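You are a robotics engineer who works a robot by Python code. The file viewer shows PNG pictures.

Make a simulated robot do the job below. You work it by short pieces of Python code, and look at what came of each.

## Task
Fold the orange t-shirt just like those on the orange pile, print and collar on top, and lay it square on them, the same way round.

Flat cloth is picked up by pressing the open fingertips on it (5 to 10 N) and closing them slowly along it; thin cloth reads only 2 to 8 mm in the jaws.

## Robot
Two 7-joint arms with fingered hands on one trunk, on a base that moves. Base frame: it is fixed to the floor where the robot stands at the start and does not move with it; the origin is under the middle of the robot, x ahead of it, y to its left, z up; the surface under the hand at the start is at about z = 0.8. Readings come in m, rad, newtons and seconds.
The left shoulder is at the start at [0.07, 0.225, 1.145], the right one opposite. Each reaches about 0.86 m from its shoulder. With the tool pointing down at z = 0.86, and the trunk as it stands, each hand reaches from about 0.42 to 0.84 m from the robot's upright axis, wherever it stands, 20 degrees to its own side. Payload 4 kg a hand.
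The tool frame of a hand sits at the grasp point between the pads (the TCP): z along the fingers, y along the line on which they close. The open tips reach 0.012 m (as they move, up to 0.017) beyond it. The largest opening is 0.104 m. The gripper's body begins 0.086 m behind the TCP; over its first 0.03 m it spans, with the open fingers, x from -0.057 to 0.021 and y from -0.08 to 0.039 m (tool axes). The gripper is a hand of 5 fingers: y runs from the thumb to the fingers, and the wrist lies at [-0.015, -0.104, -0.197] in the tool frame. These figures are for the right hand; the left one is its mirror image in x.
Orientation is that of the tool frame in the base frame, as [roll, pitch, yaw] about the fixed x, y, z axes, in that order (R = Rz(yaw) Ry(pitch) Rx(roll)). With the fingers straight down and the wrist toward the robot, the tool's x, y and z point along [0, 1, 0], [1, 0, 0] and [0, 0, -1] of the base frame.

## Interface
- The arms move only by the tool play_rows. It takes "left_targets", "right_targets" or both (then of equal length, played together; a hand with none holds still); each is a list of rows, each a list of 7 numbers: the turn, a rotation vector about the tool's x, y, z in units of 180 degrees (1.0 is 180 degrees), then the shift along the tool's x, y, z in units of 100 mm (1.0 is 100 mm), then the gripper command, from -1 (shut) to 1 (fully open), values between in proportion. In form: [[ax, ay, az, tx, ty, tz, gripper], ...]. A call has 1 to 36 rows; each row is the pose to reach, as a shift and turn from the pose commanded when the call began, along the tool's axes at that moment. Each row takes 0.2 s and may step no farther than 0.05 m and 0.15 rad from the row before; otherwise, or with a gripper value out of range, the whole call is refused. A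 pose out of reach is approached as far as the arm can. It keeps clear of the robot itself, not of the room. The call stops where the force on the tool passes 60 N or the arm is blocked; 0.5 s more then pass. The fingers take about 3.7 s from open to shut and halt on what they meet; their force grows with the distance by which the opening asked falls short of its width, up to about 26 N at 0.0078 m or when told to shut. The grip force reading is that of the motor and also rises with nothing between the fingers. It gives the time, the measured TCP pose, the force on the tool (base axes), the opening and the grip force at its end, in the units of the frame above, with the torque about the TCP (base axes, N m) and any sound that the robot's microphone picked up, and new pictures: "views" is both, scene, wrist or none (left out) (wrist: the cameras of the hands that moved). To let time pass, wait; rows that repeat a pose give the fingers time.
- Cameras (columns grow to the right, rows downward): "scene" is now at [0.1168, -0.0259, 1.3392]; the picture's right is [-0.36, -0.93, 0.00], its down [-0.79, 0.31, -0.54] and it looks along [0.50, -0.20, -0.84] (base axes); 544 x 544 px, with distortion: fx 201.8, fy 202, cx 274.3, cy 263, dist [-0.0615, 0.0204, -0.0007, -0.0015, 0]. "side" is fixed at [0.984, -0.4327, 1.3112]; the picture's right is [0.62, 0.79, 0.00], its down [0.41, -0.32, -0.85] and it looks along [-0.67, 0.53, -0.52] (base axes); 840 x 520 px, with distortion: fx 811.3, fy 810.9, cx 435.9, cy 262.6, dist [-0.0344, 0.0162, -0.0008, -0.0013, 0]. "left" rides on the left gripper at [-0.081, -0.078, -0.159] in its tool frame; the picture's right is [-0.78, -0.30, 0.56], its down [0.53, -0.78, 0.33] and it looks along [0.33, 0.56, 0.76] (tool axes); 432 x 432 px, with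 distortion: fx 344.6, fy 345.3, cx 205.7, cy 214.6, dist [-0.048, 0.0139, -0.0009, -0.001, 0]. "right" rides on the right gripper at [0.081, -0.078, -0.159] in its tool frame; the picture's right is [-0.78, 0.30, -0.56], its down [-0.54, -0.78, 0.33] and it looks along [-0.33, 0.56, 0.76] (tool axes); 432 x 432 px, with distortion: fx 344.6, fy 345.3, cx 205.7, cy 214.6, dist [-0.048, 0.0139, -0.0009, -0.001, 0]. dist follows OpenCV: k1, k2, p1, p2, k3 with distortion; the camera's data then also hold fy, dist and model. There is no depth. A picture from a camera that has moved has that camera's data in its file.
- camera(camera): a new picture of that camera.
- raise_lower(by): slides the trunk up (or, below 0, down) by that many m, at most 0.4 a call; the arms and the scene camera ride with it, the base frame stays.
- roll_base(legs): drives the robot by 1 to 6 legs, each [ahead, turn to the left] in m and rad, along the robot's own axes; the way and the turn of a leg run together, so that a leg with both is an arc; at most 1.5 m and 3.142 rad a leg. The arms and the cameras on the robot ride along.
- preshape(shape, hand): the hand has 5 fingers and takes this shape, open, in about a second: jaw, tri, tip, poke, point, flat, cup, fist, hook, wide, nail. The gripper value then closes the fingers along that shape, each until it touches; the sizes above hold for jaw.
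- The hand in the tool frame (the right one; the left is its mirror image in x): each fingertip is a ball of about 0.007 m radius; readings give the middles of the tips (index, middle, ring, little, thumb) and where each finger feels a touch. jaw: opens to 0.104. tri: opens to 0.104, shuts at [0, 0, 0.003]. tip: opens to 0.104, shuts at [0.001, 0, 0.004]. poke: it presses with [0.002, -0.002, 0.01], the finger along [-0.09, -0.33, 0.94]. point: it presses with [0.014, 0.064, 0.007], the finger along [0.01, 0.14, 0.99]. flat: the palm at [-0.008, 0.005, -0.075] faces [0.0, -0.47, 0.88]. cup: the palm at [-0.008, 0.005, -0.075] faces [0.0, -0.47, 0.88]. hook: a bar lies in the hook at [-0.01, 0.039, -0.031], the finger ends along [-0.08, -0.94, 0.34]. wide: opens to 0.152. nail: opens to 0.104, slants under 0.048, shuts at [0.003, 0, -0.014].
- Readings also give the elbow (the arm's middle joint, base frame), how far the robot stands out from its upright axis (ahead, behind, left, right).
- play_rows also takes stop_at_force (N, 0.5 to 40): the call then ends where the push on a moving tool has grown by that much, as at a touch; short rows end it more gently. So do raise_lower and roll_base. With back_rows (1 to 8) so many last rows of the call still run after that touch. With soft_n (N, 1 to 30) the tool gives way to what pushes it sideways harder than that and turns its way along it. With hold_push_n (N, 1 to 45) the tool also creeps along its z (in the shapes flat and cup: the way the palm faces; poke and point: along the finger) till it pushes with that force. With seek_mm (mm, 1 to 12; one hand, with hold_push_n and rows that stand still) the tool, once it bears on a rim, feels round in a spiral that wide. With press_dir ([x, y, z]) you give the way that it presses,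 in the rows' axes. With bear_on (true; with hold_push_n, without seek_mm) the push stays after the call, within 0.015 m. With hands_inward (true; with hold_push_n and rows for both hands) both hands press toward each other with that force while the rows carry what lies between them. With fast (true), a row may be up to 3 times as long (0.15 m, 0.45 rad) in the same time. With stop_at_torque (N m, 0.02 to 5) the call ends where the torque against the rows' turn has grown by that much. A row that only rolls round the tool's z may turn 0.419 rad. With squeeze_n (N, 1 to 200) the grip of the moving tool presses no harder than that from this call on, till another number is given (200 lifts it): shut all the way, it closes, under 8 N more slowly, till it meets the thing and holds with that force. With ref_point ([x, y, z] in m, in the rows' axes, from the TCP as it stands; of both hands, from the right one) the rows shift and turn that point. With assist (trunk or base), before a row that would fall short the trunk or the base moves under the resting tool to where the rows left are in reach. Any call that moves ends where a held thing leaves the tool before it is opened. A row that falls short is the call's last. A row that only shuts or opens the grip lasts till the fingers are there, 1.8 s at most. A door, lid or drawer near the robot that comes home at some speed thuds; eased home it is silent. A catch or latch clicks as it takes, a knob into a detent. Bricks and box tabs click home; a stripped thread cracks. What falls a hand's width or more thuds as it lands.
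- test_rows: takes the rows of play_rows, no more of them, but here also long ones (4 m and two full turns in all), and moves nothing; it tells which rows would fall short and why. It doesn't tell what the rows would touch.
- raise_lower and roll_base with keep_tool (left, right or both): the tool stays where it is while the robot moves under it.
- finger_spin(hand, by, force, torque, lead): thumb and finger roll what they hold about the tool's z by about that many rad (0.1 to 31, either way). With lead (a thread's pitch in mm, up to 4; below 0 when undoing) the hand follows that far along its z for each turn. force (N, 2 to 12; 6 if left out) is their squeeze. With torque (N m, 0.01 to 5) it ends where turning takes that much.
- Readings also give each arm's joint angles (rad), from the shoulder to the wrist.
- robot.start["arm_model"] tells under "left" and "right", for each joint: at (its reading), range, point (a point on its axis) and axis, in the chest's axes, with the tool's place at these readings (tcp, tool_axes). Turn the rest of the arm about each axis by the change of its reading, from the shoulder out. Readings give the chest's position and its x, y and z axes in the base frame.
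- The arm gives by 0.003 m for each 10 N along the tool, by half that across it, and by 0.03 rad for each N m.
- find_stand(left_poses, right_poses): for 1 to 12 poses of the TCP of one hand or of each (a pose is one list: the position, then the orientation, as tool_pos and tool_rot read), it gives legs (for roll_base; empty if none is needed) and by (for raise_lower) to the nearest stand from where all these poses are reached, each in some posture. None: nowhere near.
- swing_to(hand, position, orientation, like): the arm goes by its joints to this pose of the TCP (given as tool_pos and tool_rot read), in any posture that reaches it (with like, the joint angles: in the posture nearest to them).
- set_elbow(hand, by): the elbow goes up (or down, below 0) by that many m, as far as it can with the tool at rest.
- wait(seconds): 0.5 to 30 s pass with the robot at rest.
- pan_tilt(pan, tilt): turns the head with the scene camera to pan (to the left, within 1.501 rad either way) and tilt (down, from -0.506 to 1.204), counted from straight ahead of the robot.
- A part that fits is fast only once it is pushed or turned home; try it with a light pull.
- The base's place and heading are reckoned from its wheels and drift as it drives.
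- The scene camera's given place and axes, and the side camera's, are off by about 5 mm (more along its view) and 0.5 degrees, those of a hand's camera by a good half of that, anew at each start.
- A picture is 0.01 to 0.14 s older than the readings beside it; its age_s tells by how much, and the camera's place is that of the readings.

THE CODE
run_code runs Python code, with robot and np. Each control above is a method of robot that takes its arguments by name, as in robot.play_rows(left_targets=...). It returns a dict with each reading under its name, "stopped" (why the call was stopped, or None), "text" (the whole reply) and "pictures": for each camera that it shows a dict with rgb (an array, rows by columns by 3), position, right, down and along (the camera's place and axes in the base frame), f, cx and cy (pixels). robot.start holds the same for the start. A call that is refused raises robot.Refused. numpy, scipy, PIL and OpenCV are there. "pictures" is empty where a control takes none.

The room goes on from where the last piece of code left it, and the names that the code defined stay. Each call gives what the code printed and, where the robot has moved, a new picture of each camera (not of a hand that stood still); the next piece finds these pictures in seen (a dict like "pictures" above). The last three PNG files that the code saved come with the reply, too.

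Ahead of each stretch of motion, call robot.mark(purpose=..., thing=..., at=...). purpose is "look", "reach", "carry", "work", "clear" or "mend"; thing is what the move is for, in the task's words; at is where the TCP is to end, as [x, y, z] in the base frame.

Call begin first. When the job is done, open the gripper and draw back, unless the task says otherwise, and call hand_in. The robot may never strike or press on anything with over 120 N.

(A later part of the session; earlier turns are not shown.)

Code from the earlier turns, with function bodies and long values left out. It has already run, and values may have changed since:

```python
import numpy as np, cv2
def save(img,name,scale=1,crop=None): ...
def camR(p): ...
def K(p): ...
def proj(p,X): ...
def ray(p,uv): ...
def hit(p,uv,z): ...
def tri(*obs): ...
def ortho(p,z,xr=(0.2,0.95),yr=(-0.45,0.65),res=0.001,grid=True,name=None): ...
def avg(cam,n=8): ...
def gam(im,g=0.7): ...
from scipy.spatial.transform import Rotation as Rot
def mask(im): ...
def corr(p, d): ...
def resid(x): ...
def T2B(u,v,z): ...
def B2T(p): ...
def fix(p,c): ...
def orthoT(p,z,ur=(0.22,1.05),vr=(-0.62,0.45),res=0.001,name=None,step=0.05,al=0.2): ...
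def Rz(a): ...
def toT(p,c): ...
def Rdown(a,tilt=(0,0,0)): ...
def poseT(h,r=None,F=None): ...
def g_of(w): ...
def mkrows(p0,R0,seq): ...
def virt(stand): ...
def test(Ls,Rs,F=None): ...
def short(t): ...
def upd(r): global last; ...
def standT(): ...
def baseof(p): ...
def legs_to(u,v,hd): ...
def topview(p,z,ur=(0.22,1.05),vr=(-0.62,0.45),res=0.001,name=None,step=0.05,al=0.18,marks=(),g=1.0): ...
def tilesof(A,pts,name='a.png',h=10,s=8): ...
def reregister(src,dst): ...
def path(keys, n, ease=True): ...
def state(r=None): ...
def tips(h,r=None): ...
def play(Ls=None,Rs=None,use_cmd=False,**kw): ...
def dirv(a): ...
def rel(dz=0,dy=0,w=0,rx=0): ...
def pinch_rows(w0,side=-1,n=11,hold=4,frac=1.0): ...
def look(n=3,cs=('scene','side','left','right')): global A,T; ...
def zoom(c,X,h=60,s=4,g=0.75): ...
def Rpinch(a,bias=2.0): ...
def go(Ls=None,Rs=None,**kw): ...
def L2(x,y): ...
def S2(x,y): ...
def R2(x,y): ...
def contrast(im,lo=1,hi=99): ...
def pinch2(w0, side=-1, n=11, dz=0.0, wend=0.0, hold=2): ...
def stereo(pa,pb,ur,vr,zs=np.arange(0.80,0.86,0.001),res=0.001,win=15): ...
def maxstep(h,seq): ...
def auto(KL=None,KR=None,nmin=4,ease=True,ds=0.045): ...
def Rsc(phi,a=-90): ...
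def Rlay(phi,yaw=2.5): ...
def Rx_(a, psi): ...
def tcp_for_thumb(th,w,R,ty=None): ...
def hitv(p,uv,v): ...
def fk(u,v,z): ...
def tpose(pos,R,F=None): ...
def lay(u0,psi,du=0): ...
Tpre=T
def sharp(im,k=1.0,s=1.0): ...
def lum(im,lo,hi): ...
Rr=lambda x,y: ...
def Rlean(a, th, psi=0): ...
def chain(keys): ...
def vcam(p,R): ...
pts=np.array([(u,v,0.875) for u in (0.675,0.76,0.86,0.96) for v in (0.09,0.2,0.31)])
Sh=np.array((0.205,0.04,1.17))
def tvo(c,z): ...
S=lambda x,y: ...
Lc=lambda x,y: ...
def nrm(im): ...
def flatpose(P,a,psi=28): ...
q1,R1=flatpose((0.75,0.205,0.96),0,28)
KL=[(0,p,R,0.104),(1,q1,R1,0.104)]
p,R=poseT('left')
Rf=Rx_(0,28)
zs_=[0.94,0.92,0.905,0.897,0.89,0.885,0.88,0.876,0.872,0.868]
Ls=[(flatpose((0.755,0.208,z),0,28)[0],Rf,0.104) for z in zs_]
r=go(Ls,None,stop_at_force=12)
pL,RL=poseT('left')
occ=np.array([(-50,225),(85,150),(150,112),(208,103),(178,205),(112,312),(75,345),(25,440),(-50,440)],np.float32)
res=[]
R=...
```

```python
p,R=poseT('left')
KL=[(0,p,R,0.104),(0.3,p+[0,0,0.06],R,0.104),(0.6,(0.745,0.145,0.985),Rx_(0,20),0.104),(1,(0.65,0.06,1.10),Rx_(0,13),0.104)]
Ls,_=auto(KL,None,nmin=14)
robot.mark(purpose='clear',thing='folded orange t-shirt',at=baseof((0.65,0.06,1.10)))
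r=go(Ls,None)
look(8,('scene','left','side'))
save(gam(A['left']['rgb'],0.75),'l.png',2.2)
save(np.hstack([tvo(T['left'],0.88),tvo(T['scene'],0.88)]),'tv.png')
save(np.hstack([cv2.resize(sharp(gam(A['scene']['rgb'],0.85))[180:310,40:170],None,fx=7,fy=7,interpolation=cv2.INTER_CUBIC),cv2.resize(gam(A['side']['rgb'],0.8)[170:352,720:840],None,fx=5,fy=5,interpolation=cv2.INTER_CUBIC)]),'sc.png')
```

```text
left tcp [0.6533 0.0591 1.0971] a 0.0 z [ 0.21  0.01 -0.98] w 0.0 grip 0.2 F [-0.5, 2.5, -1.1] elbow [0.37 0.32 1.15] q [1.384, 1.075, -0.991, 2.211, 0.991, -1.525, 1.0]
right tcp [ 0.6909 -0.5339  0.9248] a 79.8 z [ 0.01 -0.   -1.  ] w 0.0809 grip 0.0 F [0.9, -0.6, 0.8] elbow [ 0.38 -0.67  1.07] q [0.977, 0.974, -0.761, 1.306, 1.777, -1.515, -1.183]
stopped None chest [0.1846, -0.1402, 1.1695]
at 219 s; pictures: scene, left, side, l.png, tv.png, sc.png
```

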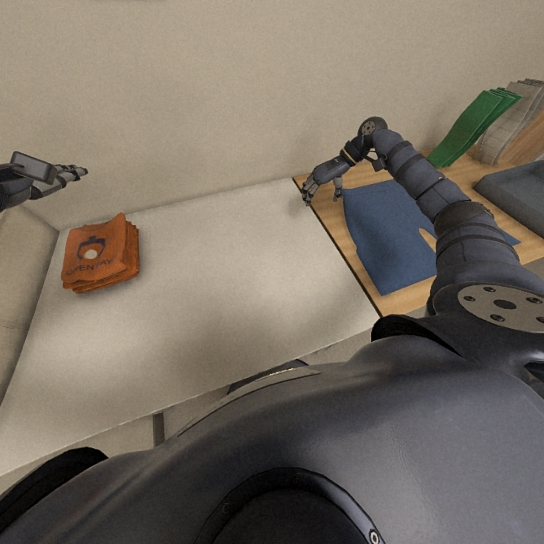

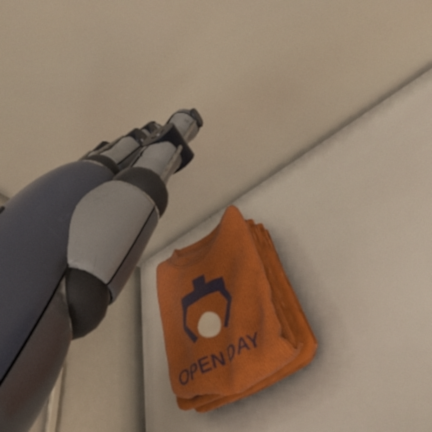

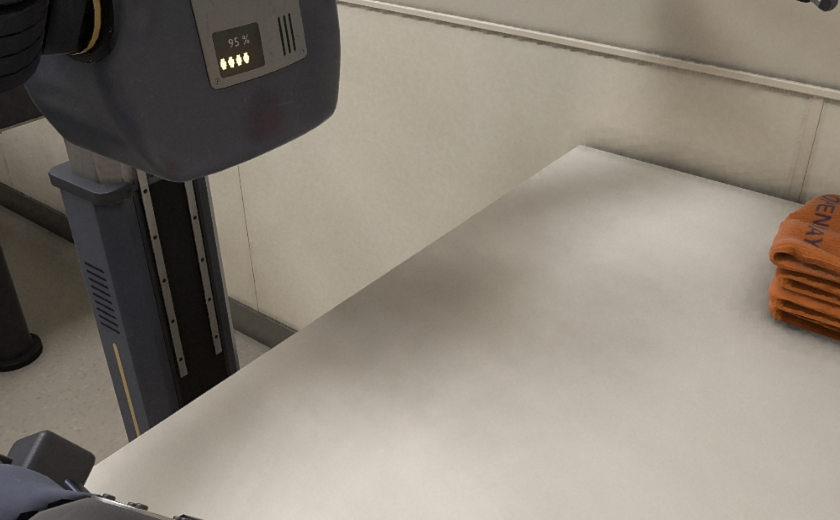

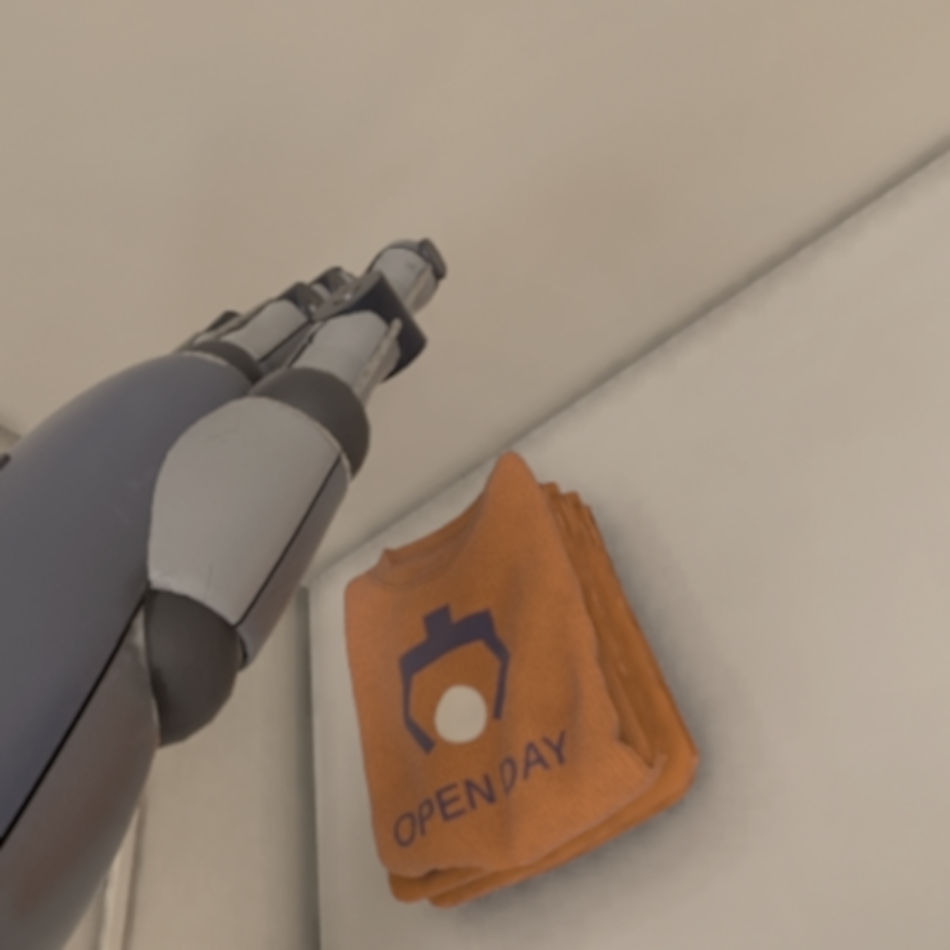

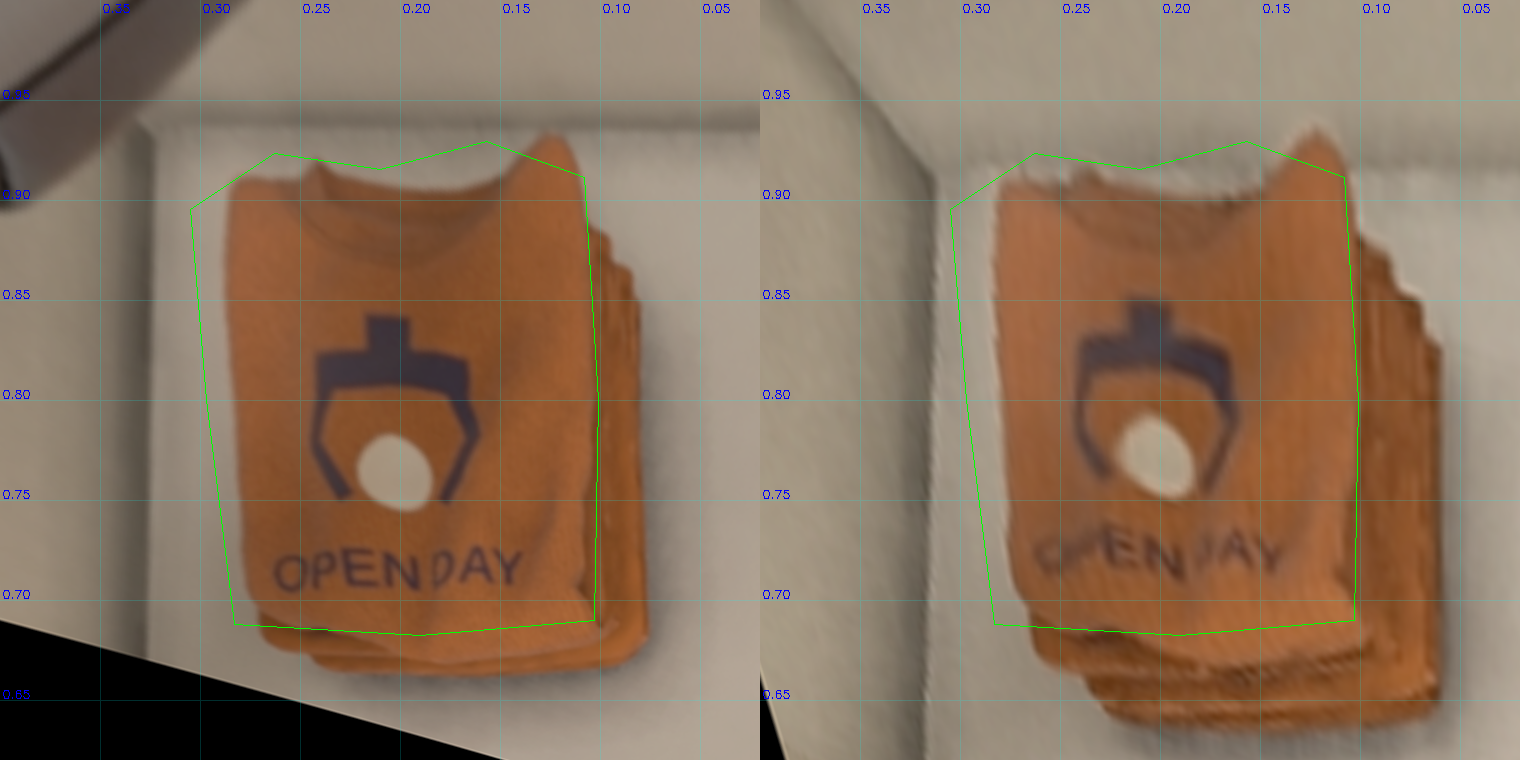

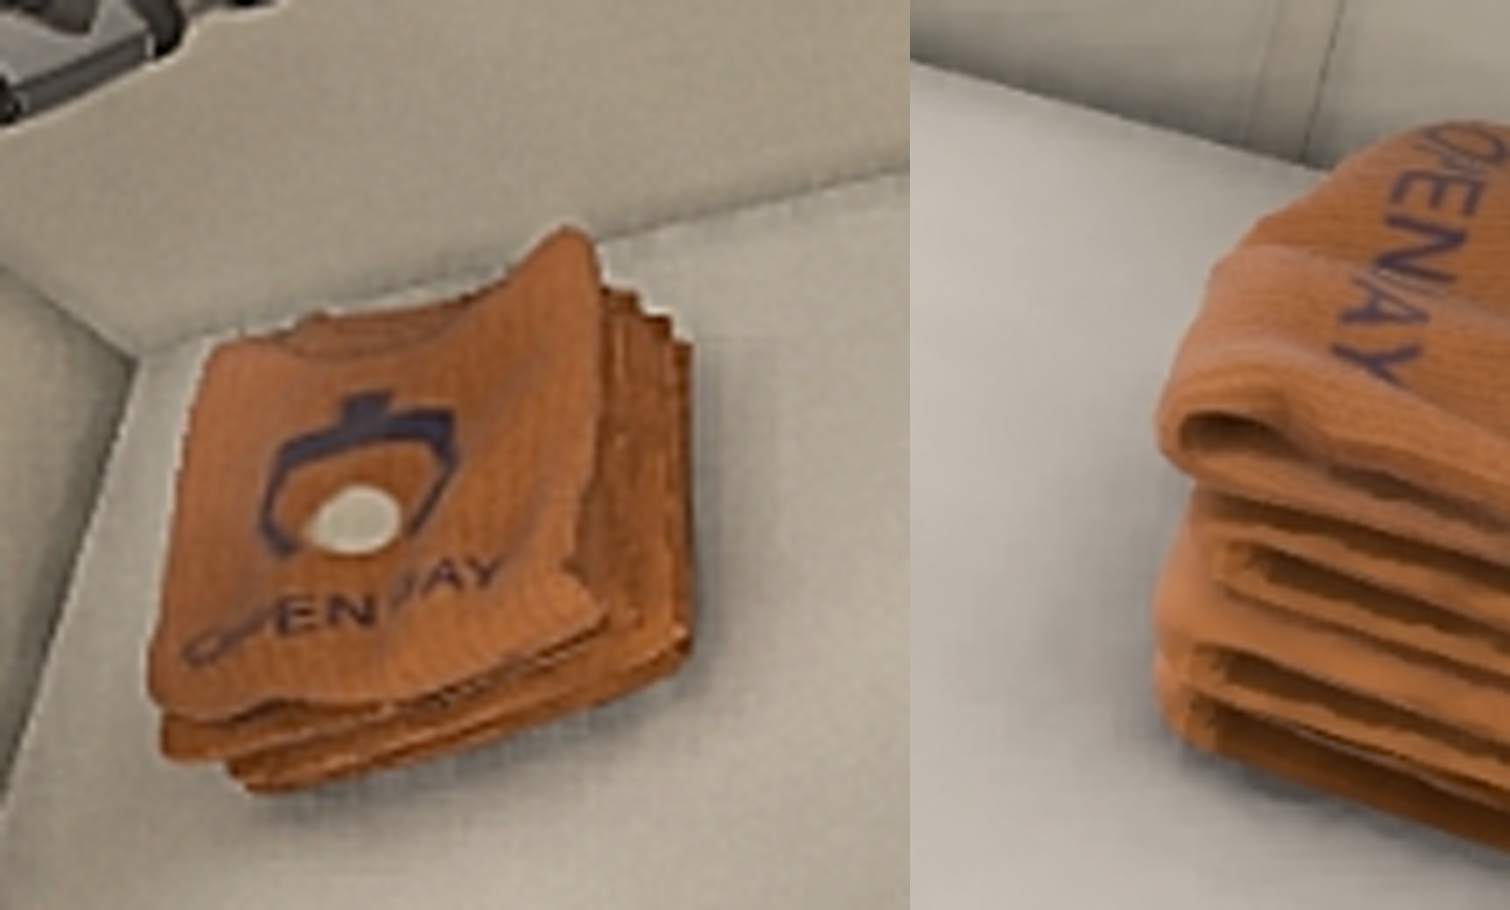

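```python
S=lambda x,y:(T['scene'],(40+(x+.5)/7-.5,180+(y+.5)/7-.5))
Lc=lambda x,y:(T['left'],((x+.5)/2.2-.5,(y+.5)/2.2-.5))
Sd=lambda x,y:(T['side'],(720+(x-910+.5)/5-.5,170+(y+.5)/5-.5))
for n,o in [('dot',(S(355,520),Lc(461,714))),('stem top',(S(366,393),Lc(437,609))),('E',(S(295,615),Lc(446,802),Sd(1435,200))),('Y',(S(485,573),Lc(555,750),Sd(1385,362))),('O',(S(205,648),Lc(405,829))),
            ('shoulderR',(S(572,226),Lc(510,452))),('neckL',(S(318,315),Lc(387,549))),('shoulderL',(S(215,342),Lc(350,582))),('foldR',(S(605,615),Lc(662,765))),('foldL',(S(155,700),Lc(387,865)))]:
    X,e=tri(*o); print(n,X,e.max())
for c in ('left','scene'):
    im=topview(T[c],0.88,(0.66,0.95),(0.08,0.32),0.001,step=0)
zs=np.arange(0.86,0.925,0.002); sc=[]
for z in zs:
    a=nrm(topview(T['left'],z,(0.66,0.95),(0.08,0.32),0.001,step=0)); b=nrm(topview(T['scene'],z,(0.66,0.95),(0.08,0.32),0.001,step=0))
    G=lambda x:cv2.GaussianBlur(x,(0,0),9)
    sc.append(G(a*b)/np.sqrt(G(a*a)*G(b*b)+1e-3))
sc=np.array(sc); H=zs[sc.argmax(0)]; C=sc.max(0)
for u in np.arange(0.88,0.69,-0.02):
    print('%.2f'%u,' '.join(('%.3f'%H[int((0.95-u)*1000),int((0.32-v)*1000)] if C[int((0.95-u)*1000),int((0.32-v)*1000)]>0.75 else '  -  ') for v in np.arange(0.26,0.12,-0.02)))
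# the pile's own top, by the same method, before the shirt was on it
sc=[]; zs2=np.arange(0.84,0.88,0.001)
for z in zs2:
    a=nrm(topview(Tpre['left'],z,(0.71,0.82),(0.15,0.25),0.001,step=0)); b=nrm(topview(Tpre['scene'],z,(0.71,0.82),(0.15,0.25),0.001,step=0))
    sc.append((a*b).sum()/np.sqrt((a*a).sum()*(b*b).sum()))
print('pile top',zs2[np.argmax(sc)],max(sc))
save(sharp(gam(A['left']['rgb'],0.75))[190:425,135:335],'l.png',4)
save(A['scene']['rgb'],'sc.png',2)
```

```text
dot [0.7511 0.1877 0.8995] 0.0014
stem top [0.826  0.1908 0.8996] 0.0011
E [0.7115 0.2104 0.893 ] 0.0031
Y [0.7174 0.145  0.8821] 0.0027
O [0.7047 0.2384 0.8988] 0.0011
shoulderR [0.9297 0.1176 0.8814] 0.0014
neckL [0.9363 0.251  0.8623] 0.0009
shoulderL [0.9061 0.2753 0.8839] 0.0004
foldR [0.6874 0.0981 0.8727] 0.0013
foldL [0.6957 0.2637 0.8872] 0.0008
0.88 0.878   -     -     -     -   0.866 0.876 0.876
0.86 0.880 0.894 0.890 0.892   -   0.882 0.888 0.870
0.84 0.882 0.896 0.896 0.902 0.902 0.896 0.898 0.876
0.82 0.882 0.900 0.902 0.894 0.902 0.900 0.912 0.880
0.80 0.880 0.888 0.896 0.900 0.900 0.902 0.870 0.874
0.78 0.882   -     -   0.898 0.902 0.882 0.880 0.872
0.76 0.882   -     -   0.890 0.904 0.884 0.882 0.876
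0.74 0.882 0.898   -   0.896 0.890 0.890 0.890 0.882
0.72 0.888 0.896 0.902 0.902 0.896   -   0.894 0.882
0.70   -     -   0.900 0.898 0.896 0.894 0.894 0.884
pile top 0.856 0.87204796
at 219 s; pictures: l.png, sc.png
```

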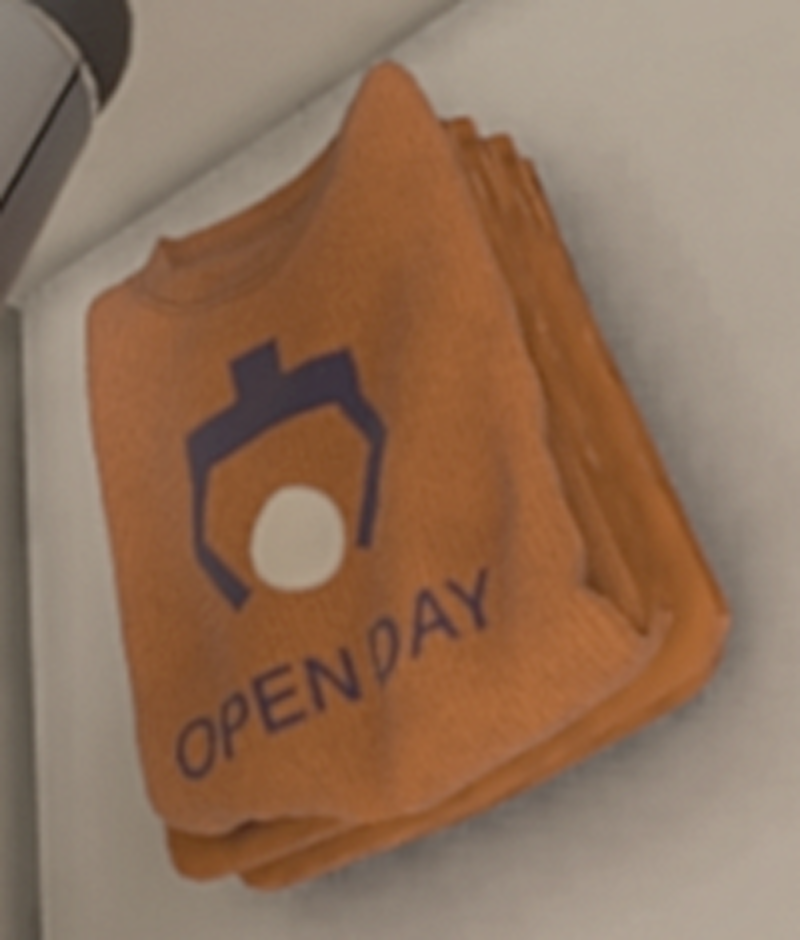

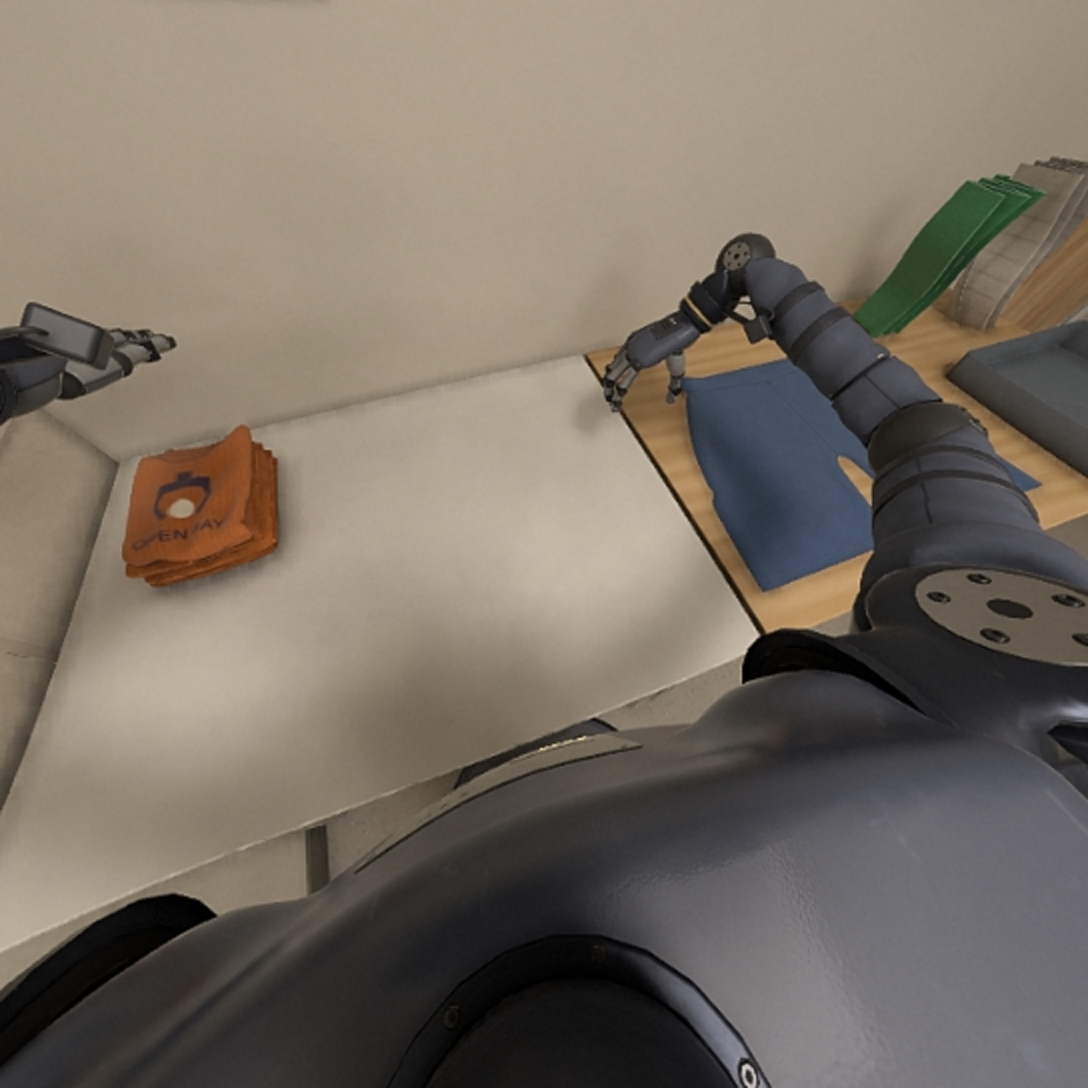

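```python
robot.mark(purpose='clear',thing='folded orange t-shirt',at=baseof(poseT('left')[0]))
r=upd(robot.preshape(shape='jaw',hand='left')); state()
prev=A['scene']['rgb'].astype(float)
look(4,('scene','left','side'))
print('change at the pile',np.abs(A['scene']['rgb'].astype(float)-prev)[215:295,60:145].mean())
save(gam(A['left']['rgb'],0.75),'l.png',2)
```

```text
left tcp [0.6533 0.0585 1.0973] a 0.0 z [ 0.21  0.01 -0.98] w 0.0999 grip 0.2 F [-0.9, 2.8, -0.9] elbow [0.37 0.32 1.15] q [1.384, 1.073, -0.991, 2.211, 0.993, -1.527, 1.0]
right tcp [ 0.6909 -0.534   0.9248] a 79.8 z [ 0. -0. -1.] w 0.0809 grip 0.0 F [0.9, -0.6, 0.7] elbow [ 0.38 -0.67  1.07] q [0.977, 0.974, -0.761, 1.306, 1.777, -1.515, -1.183]
stopped None chest [0.1846, -0.1401, 1.1695]
change at the pile 4.809705882352941
at 220 s; pictures: scene, left, side, l.png
```

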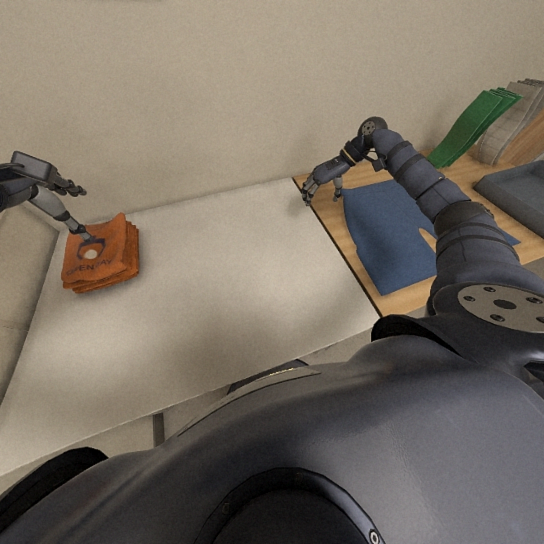

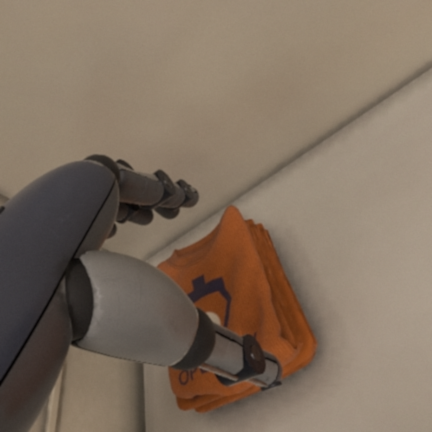

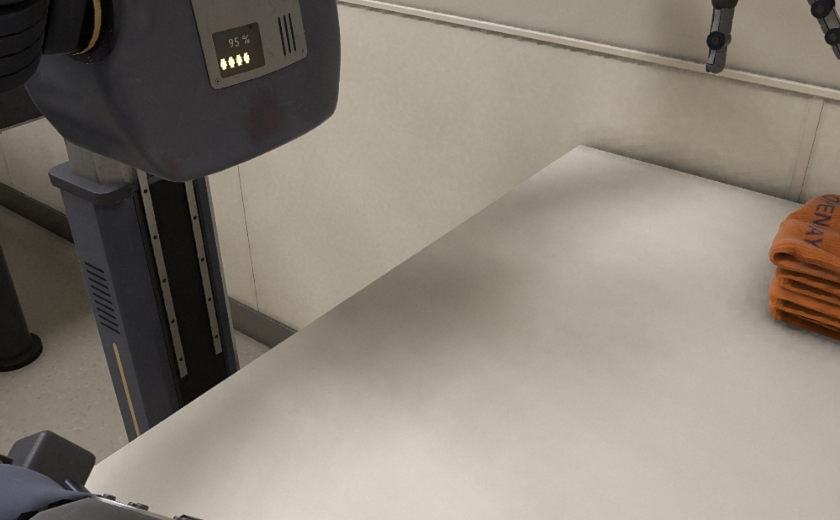

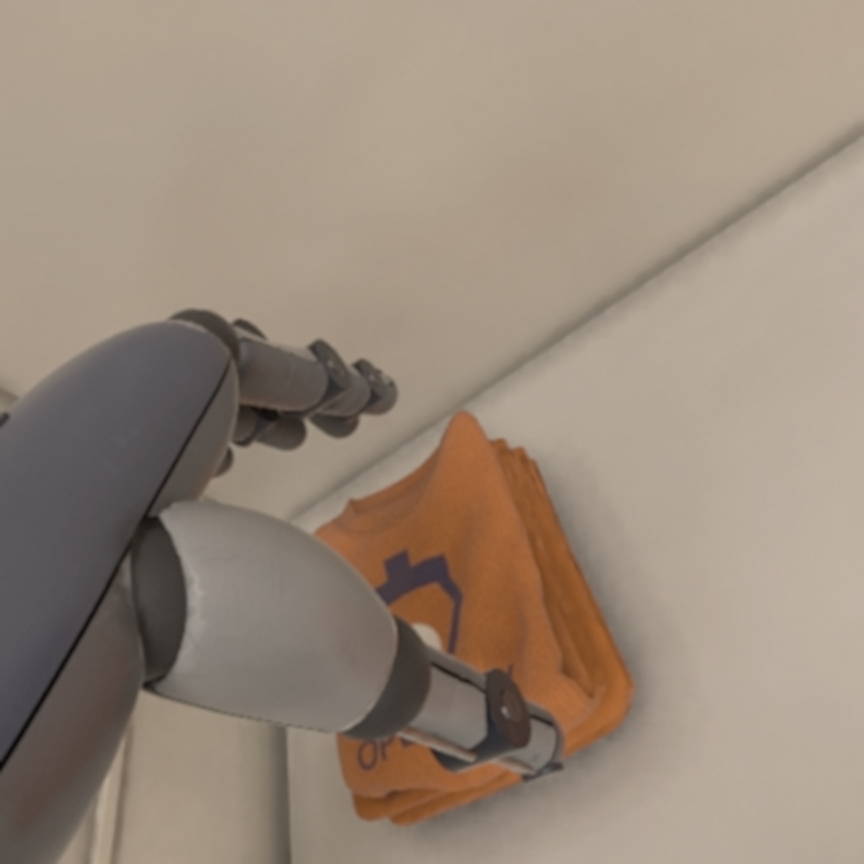

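Request:
hand_in()

```text
Handed in.
```

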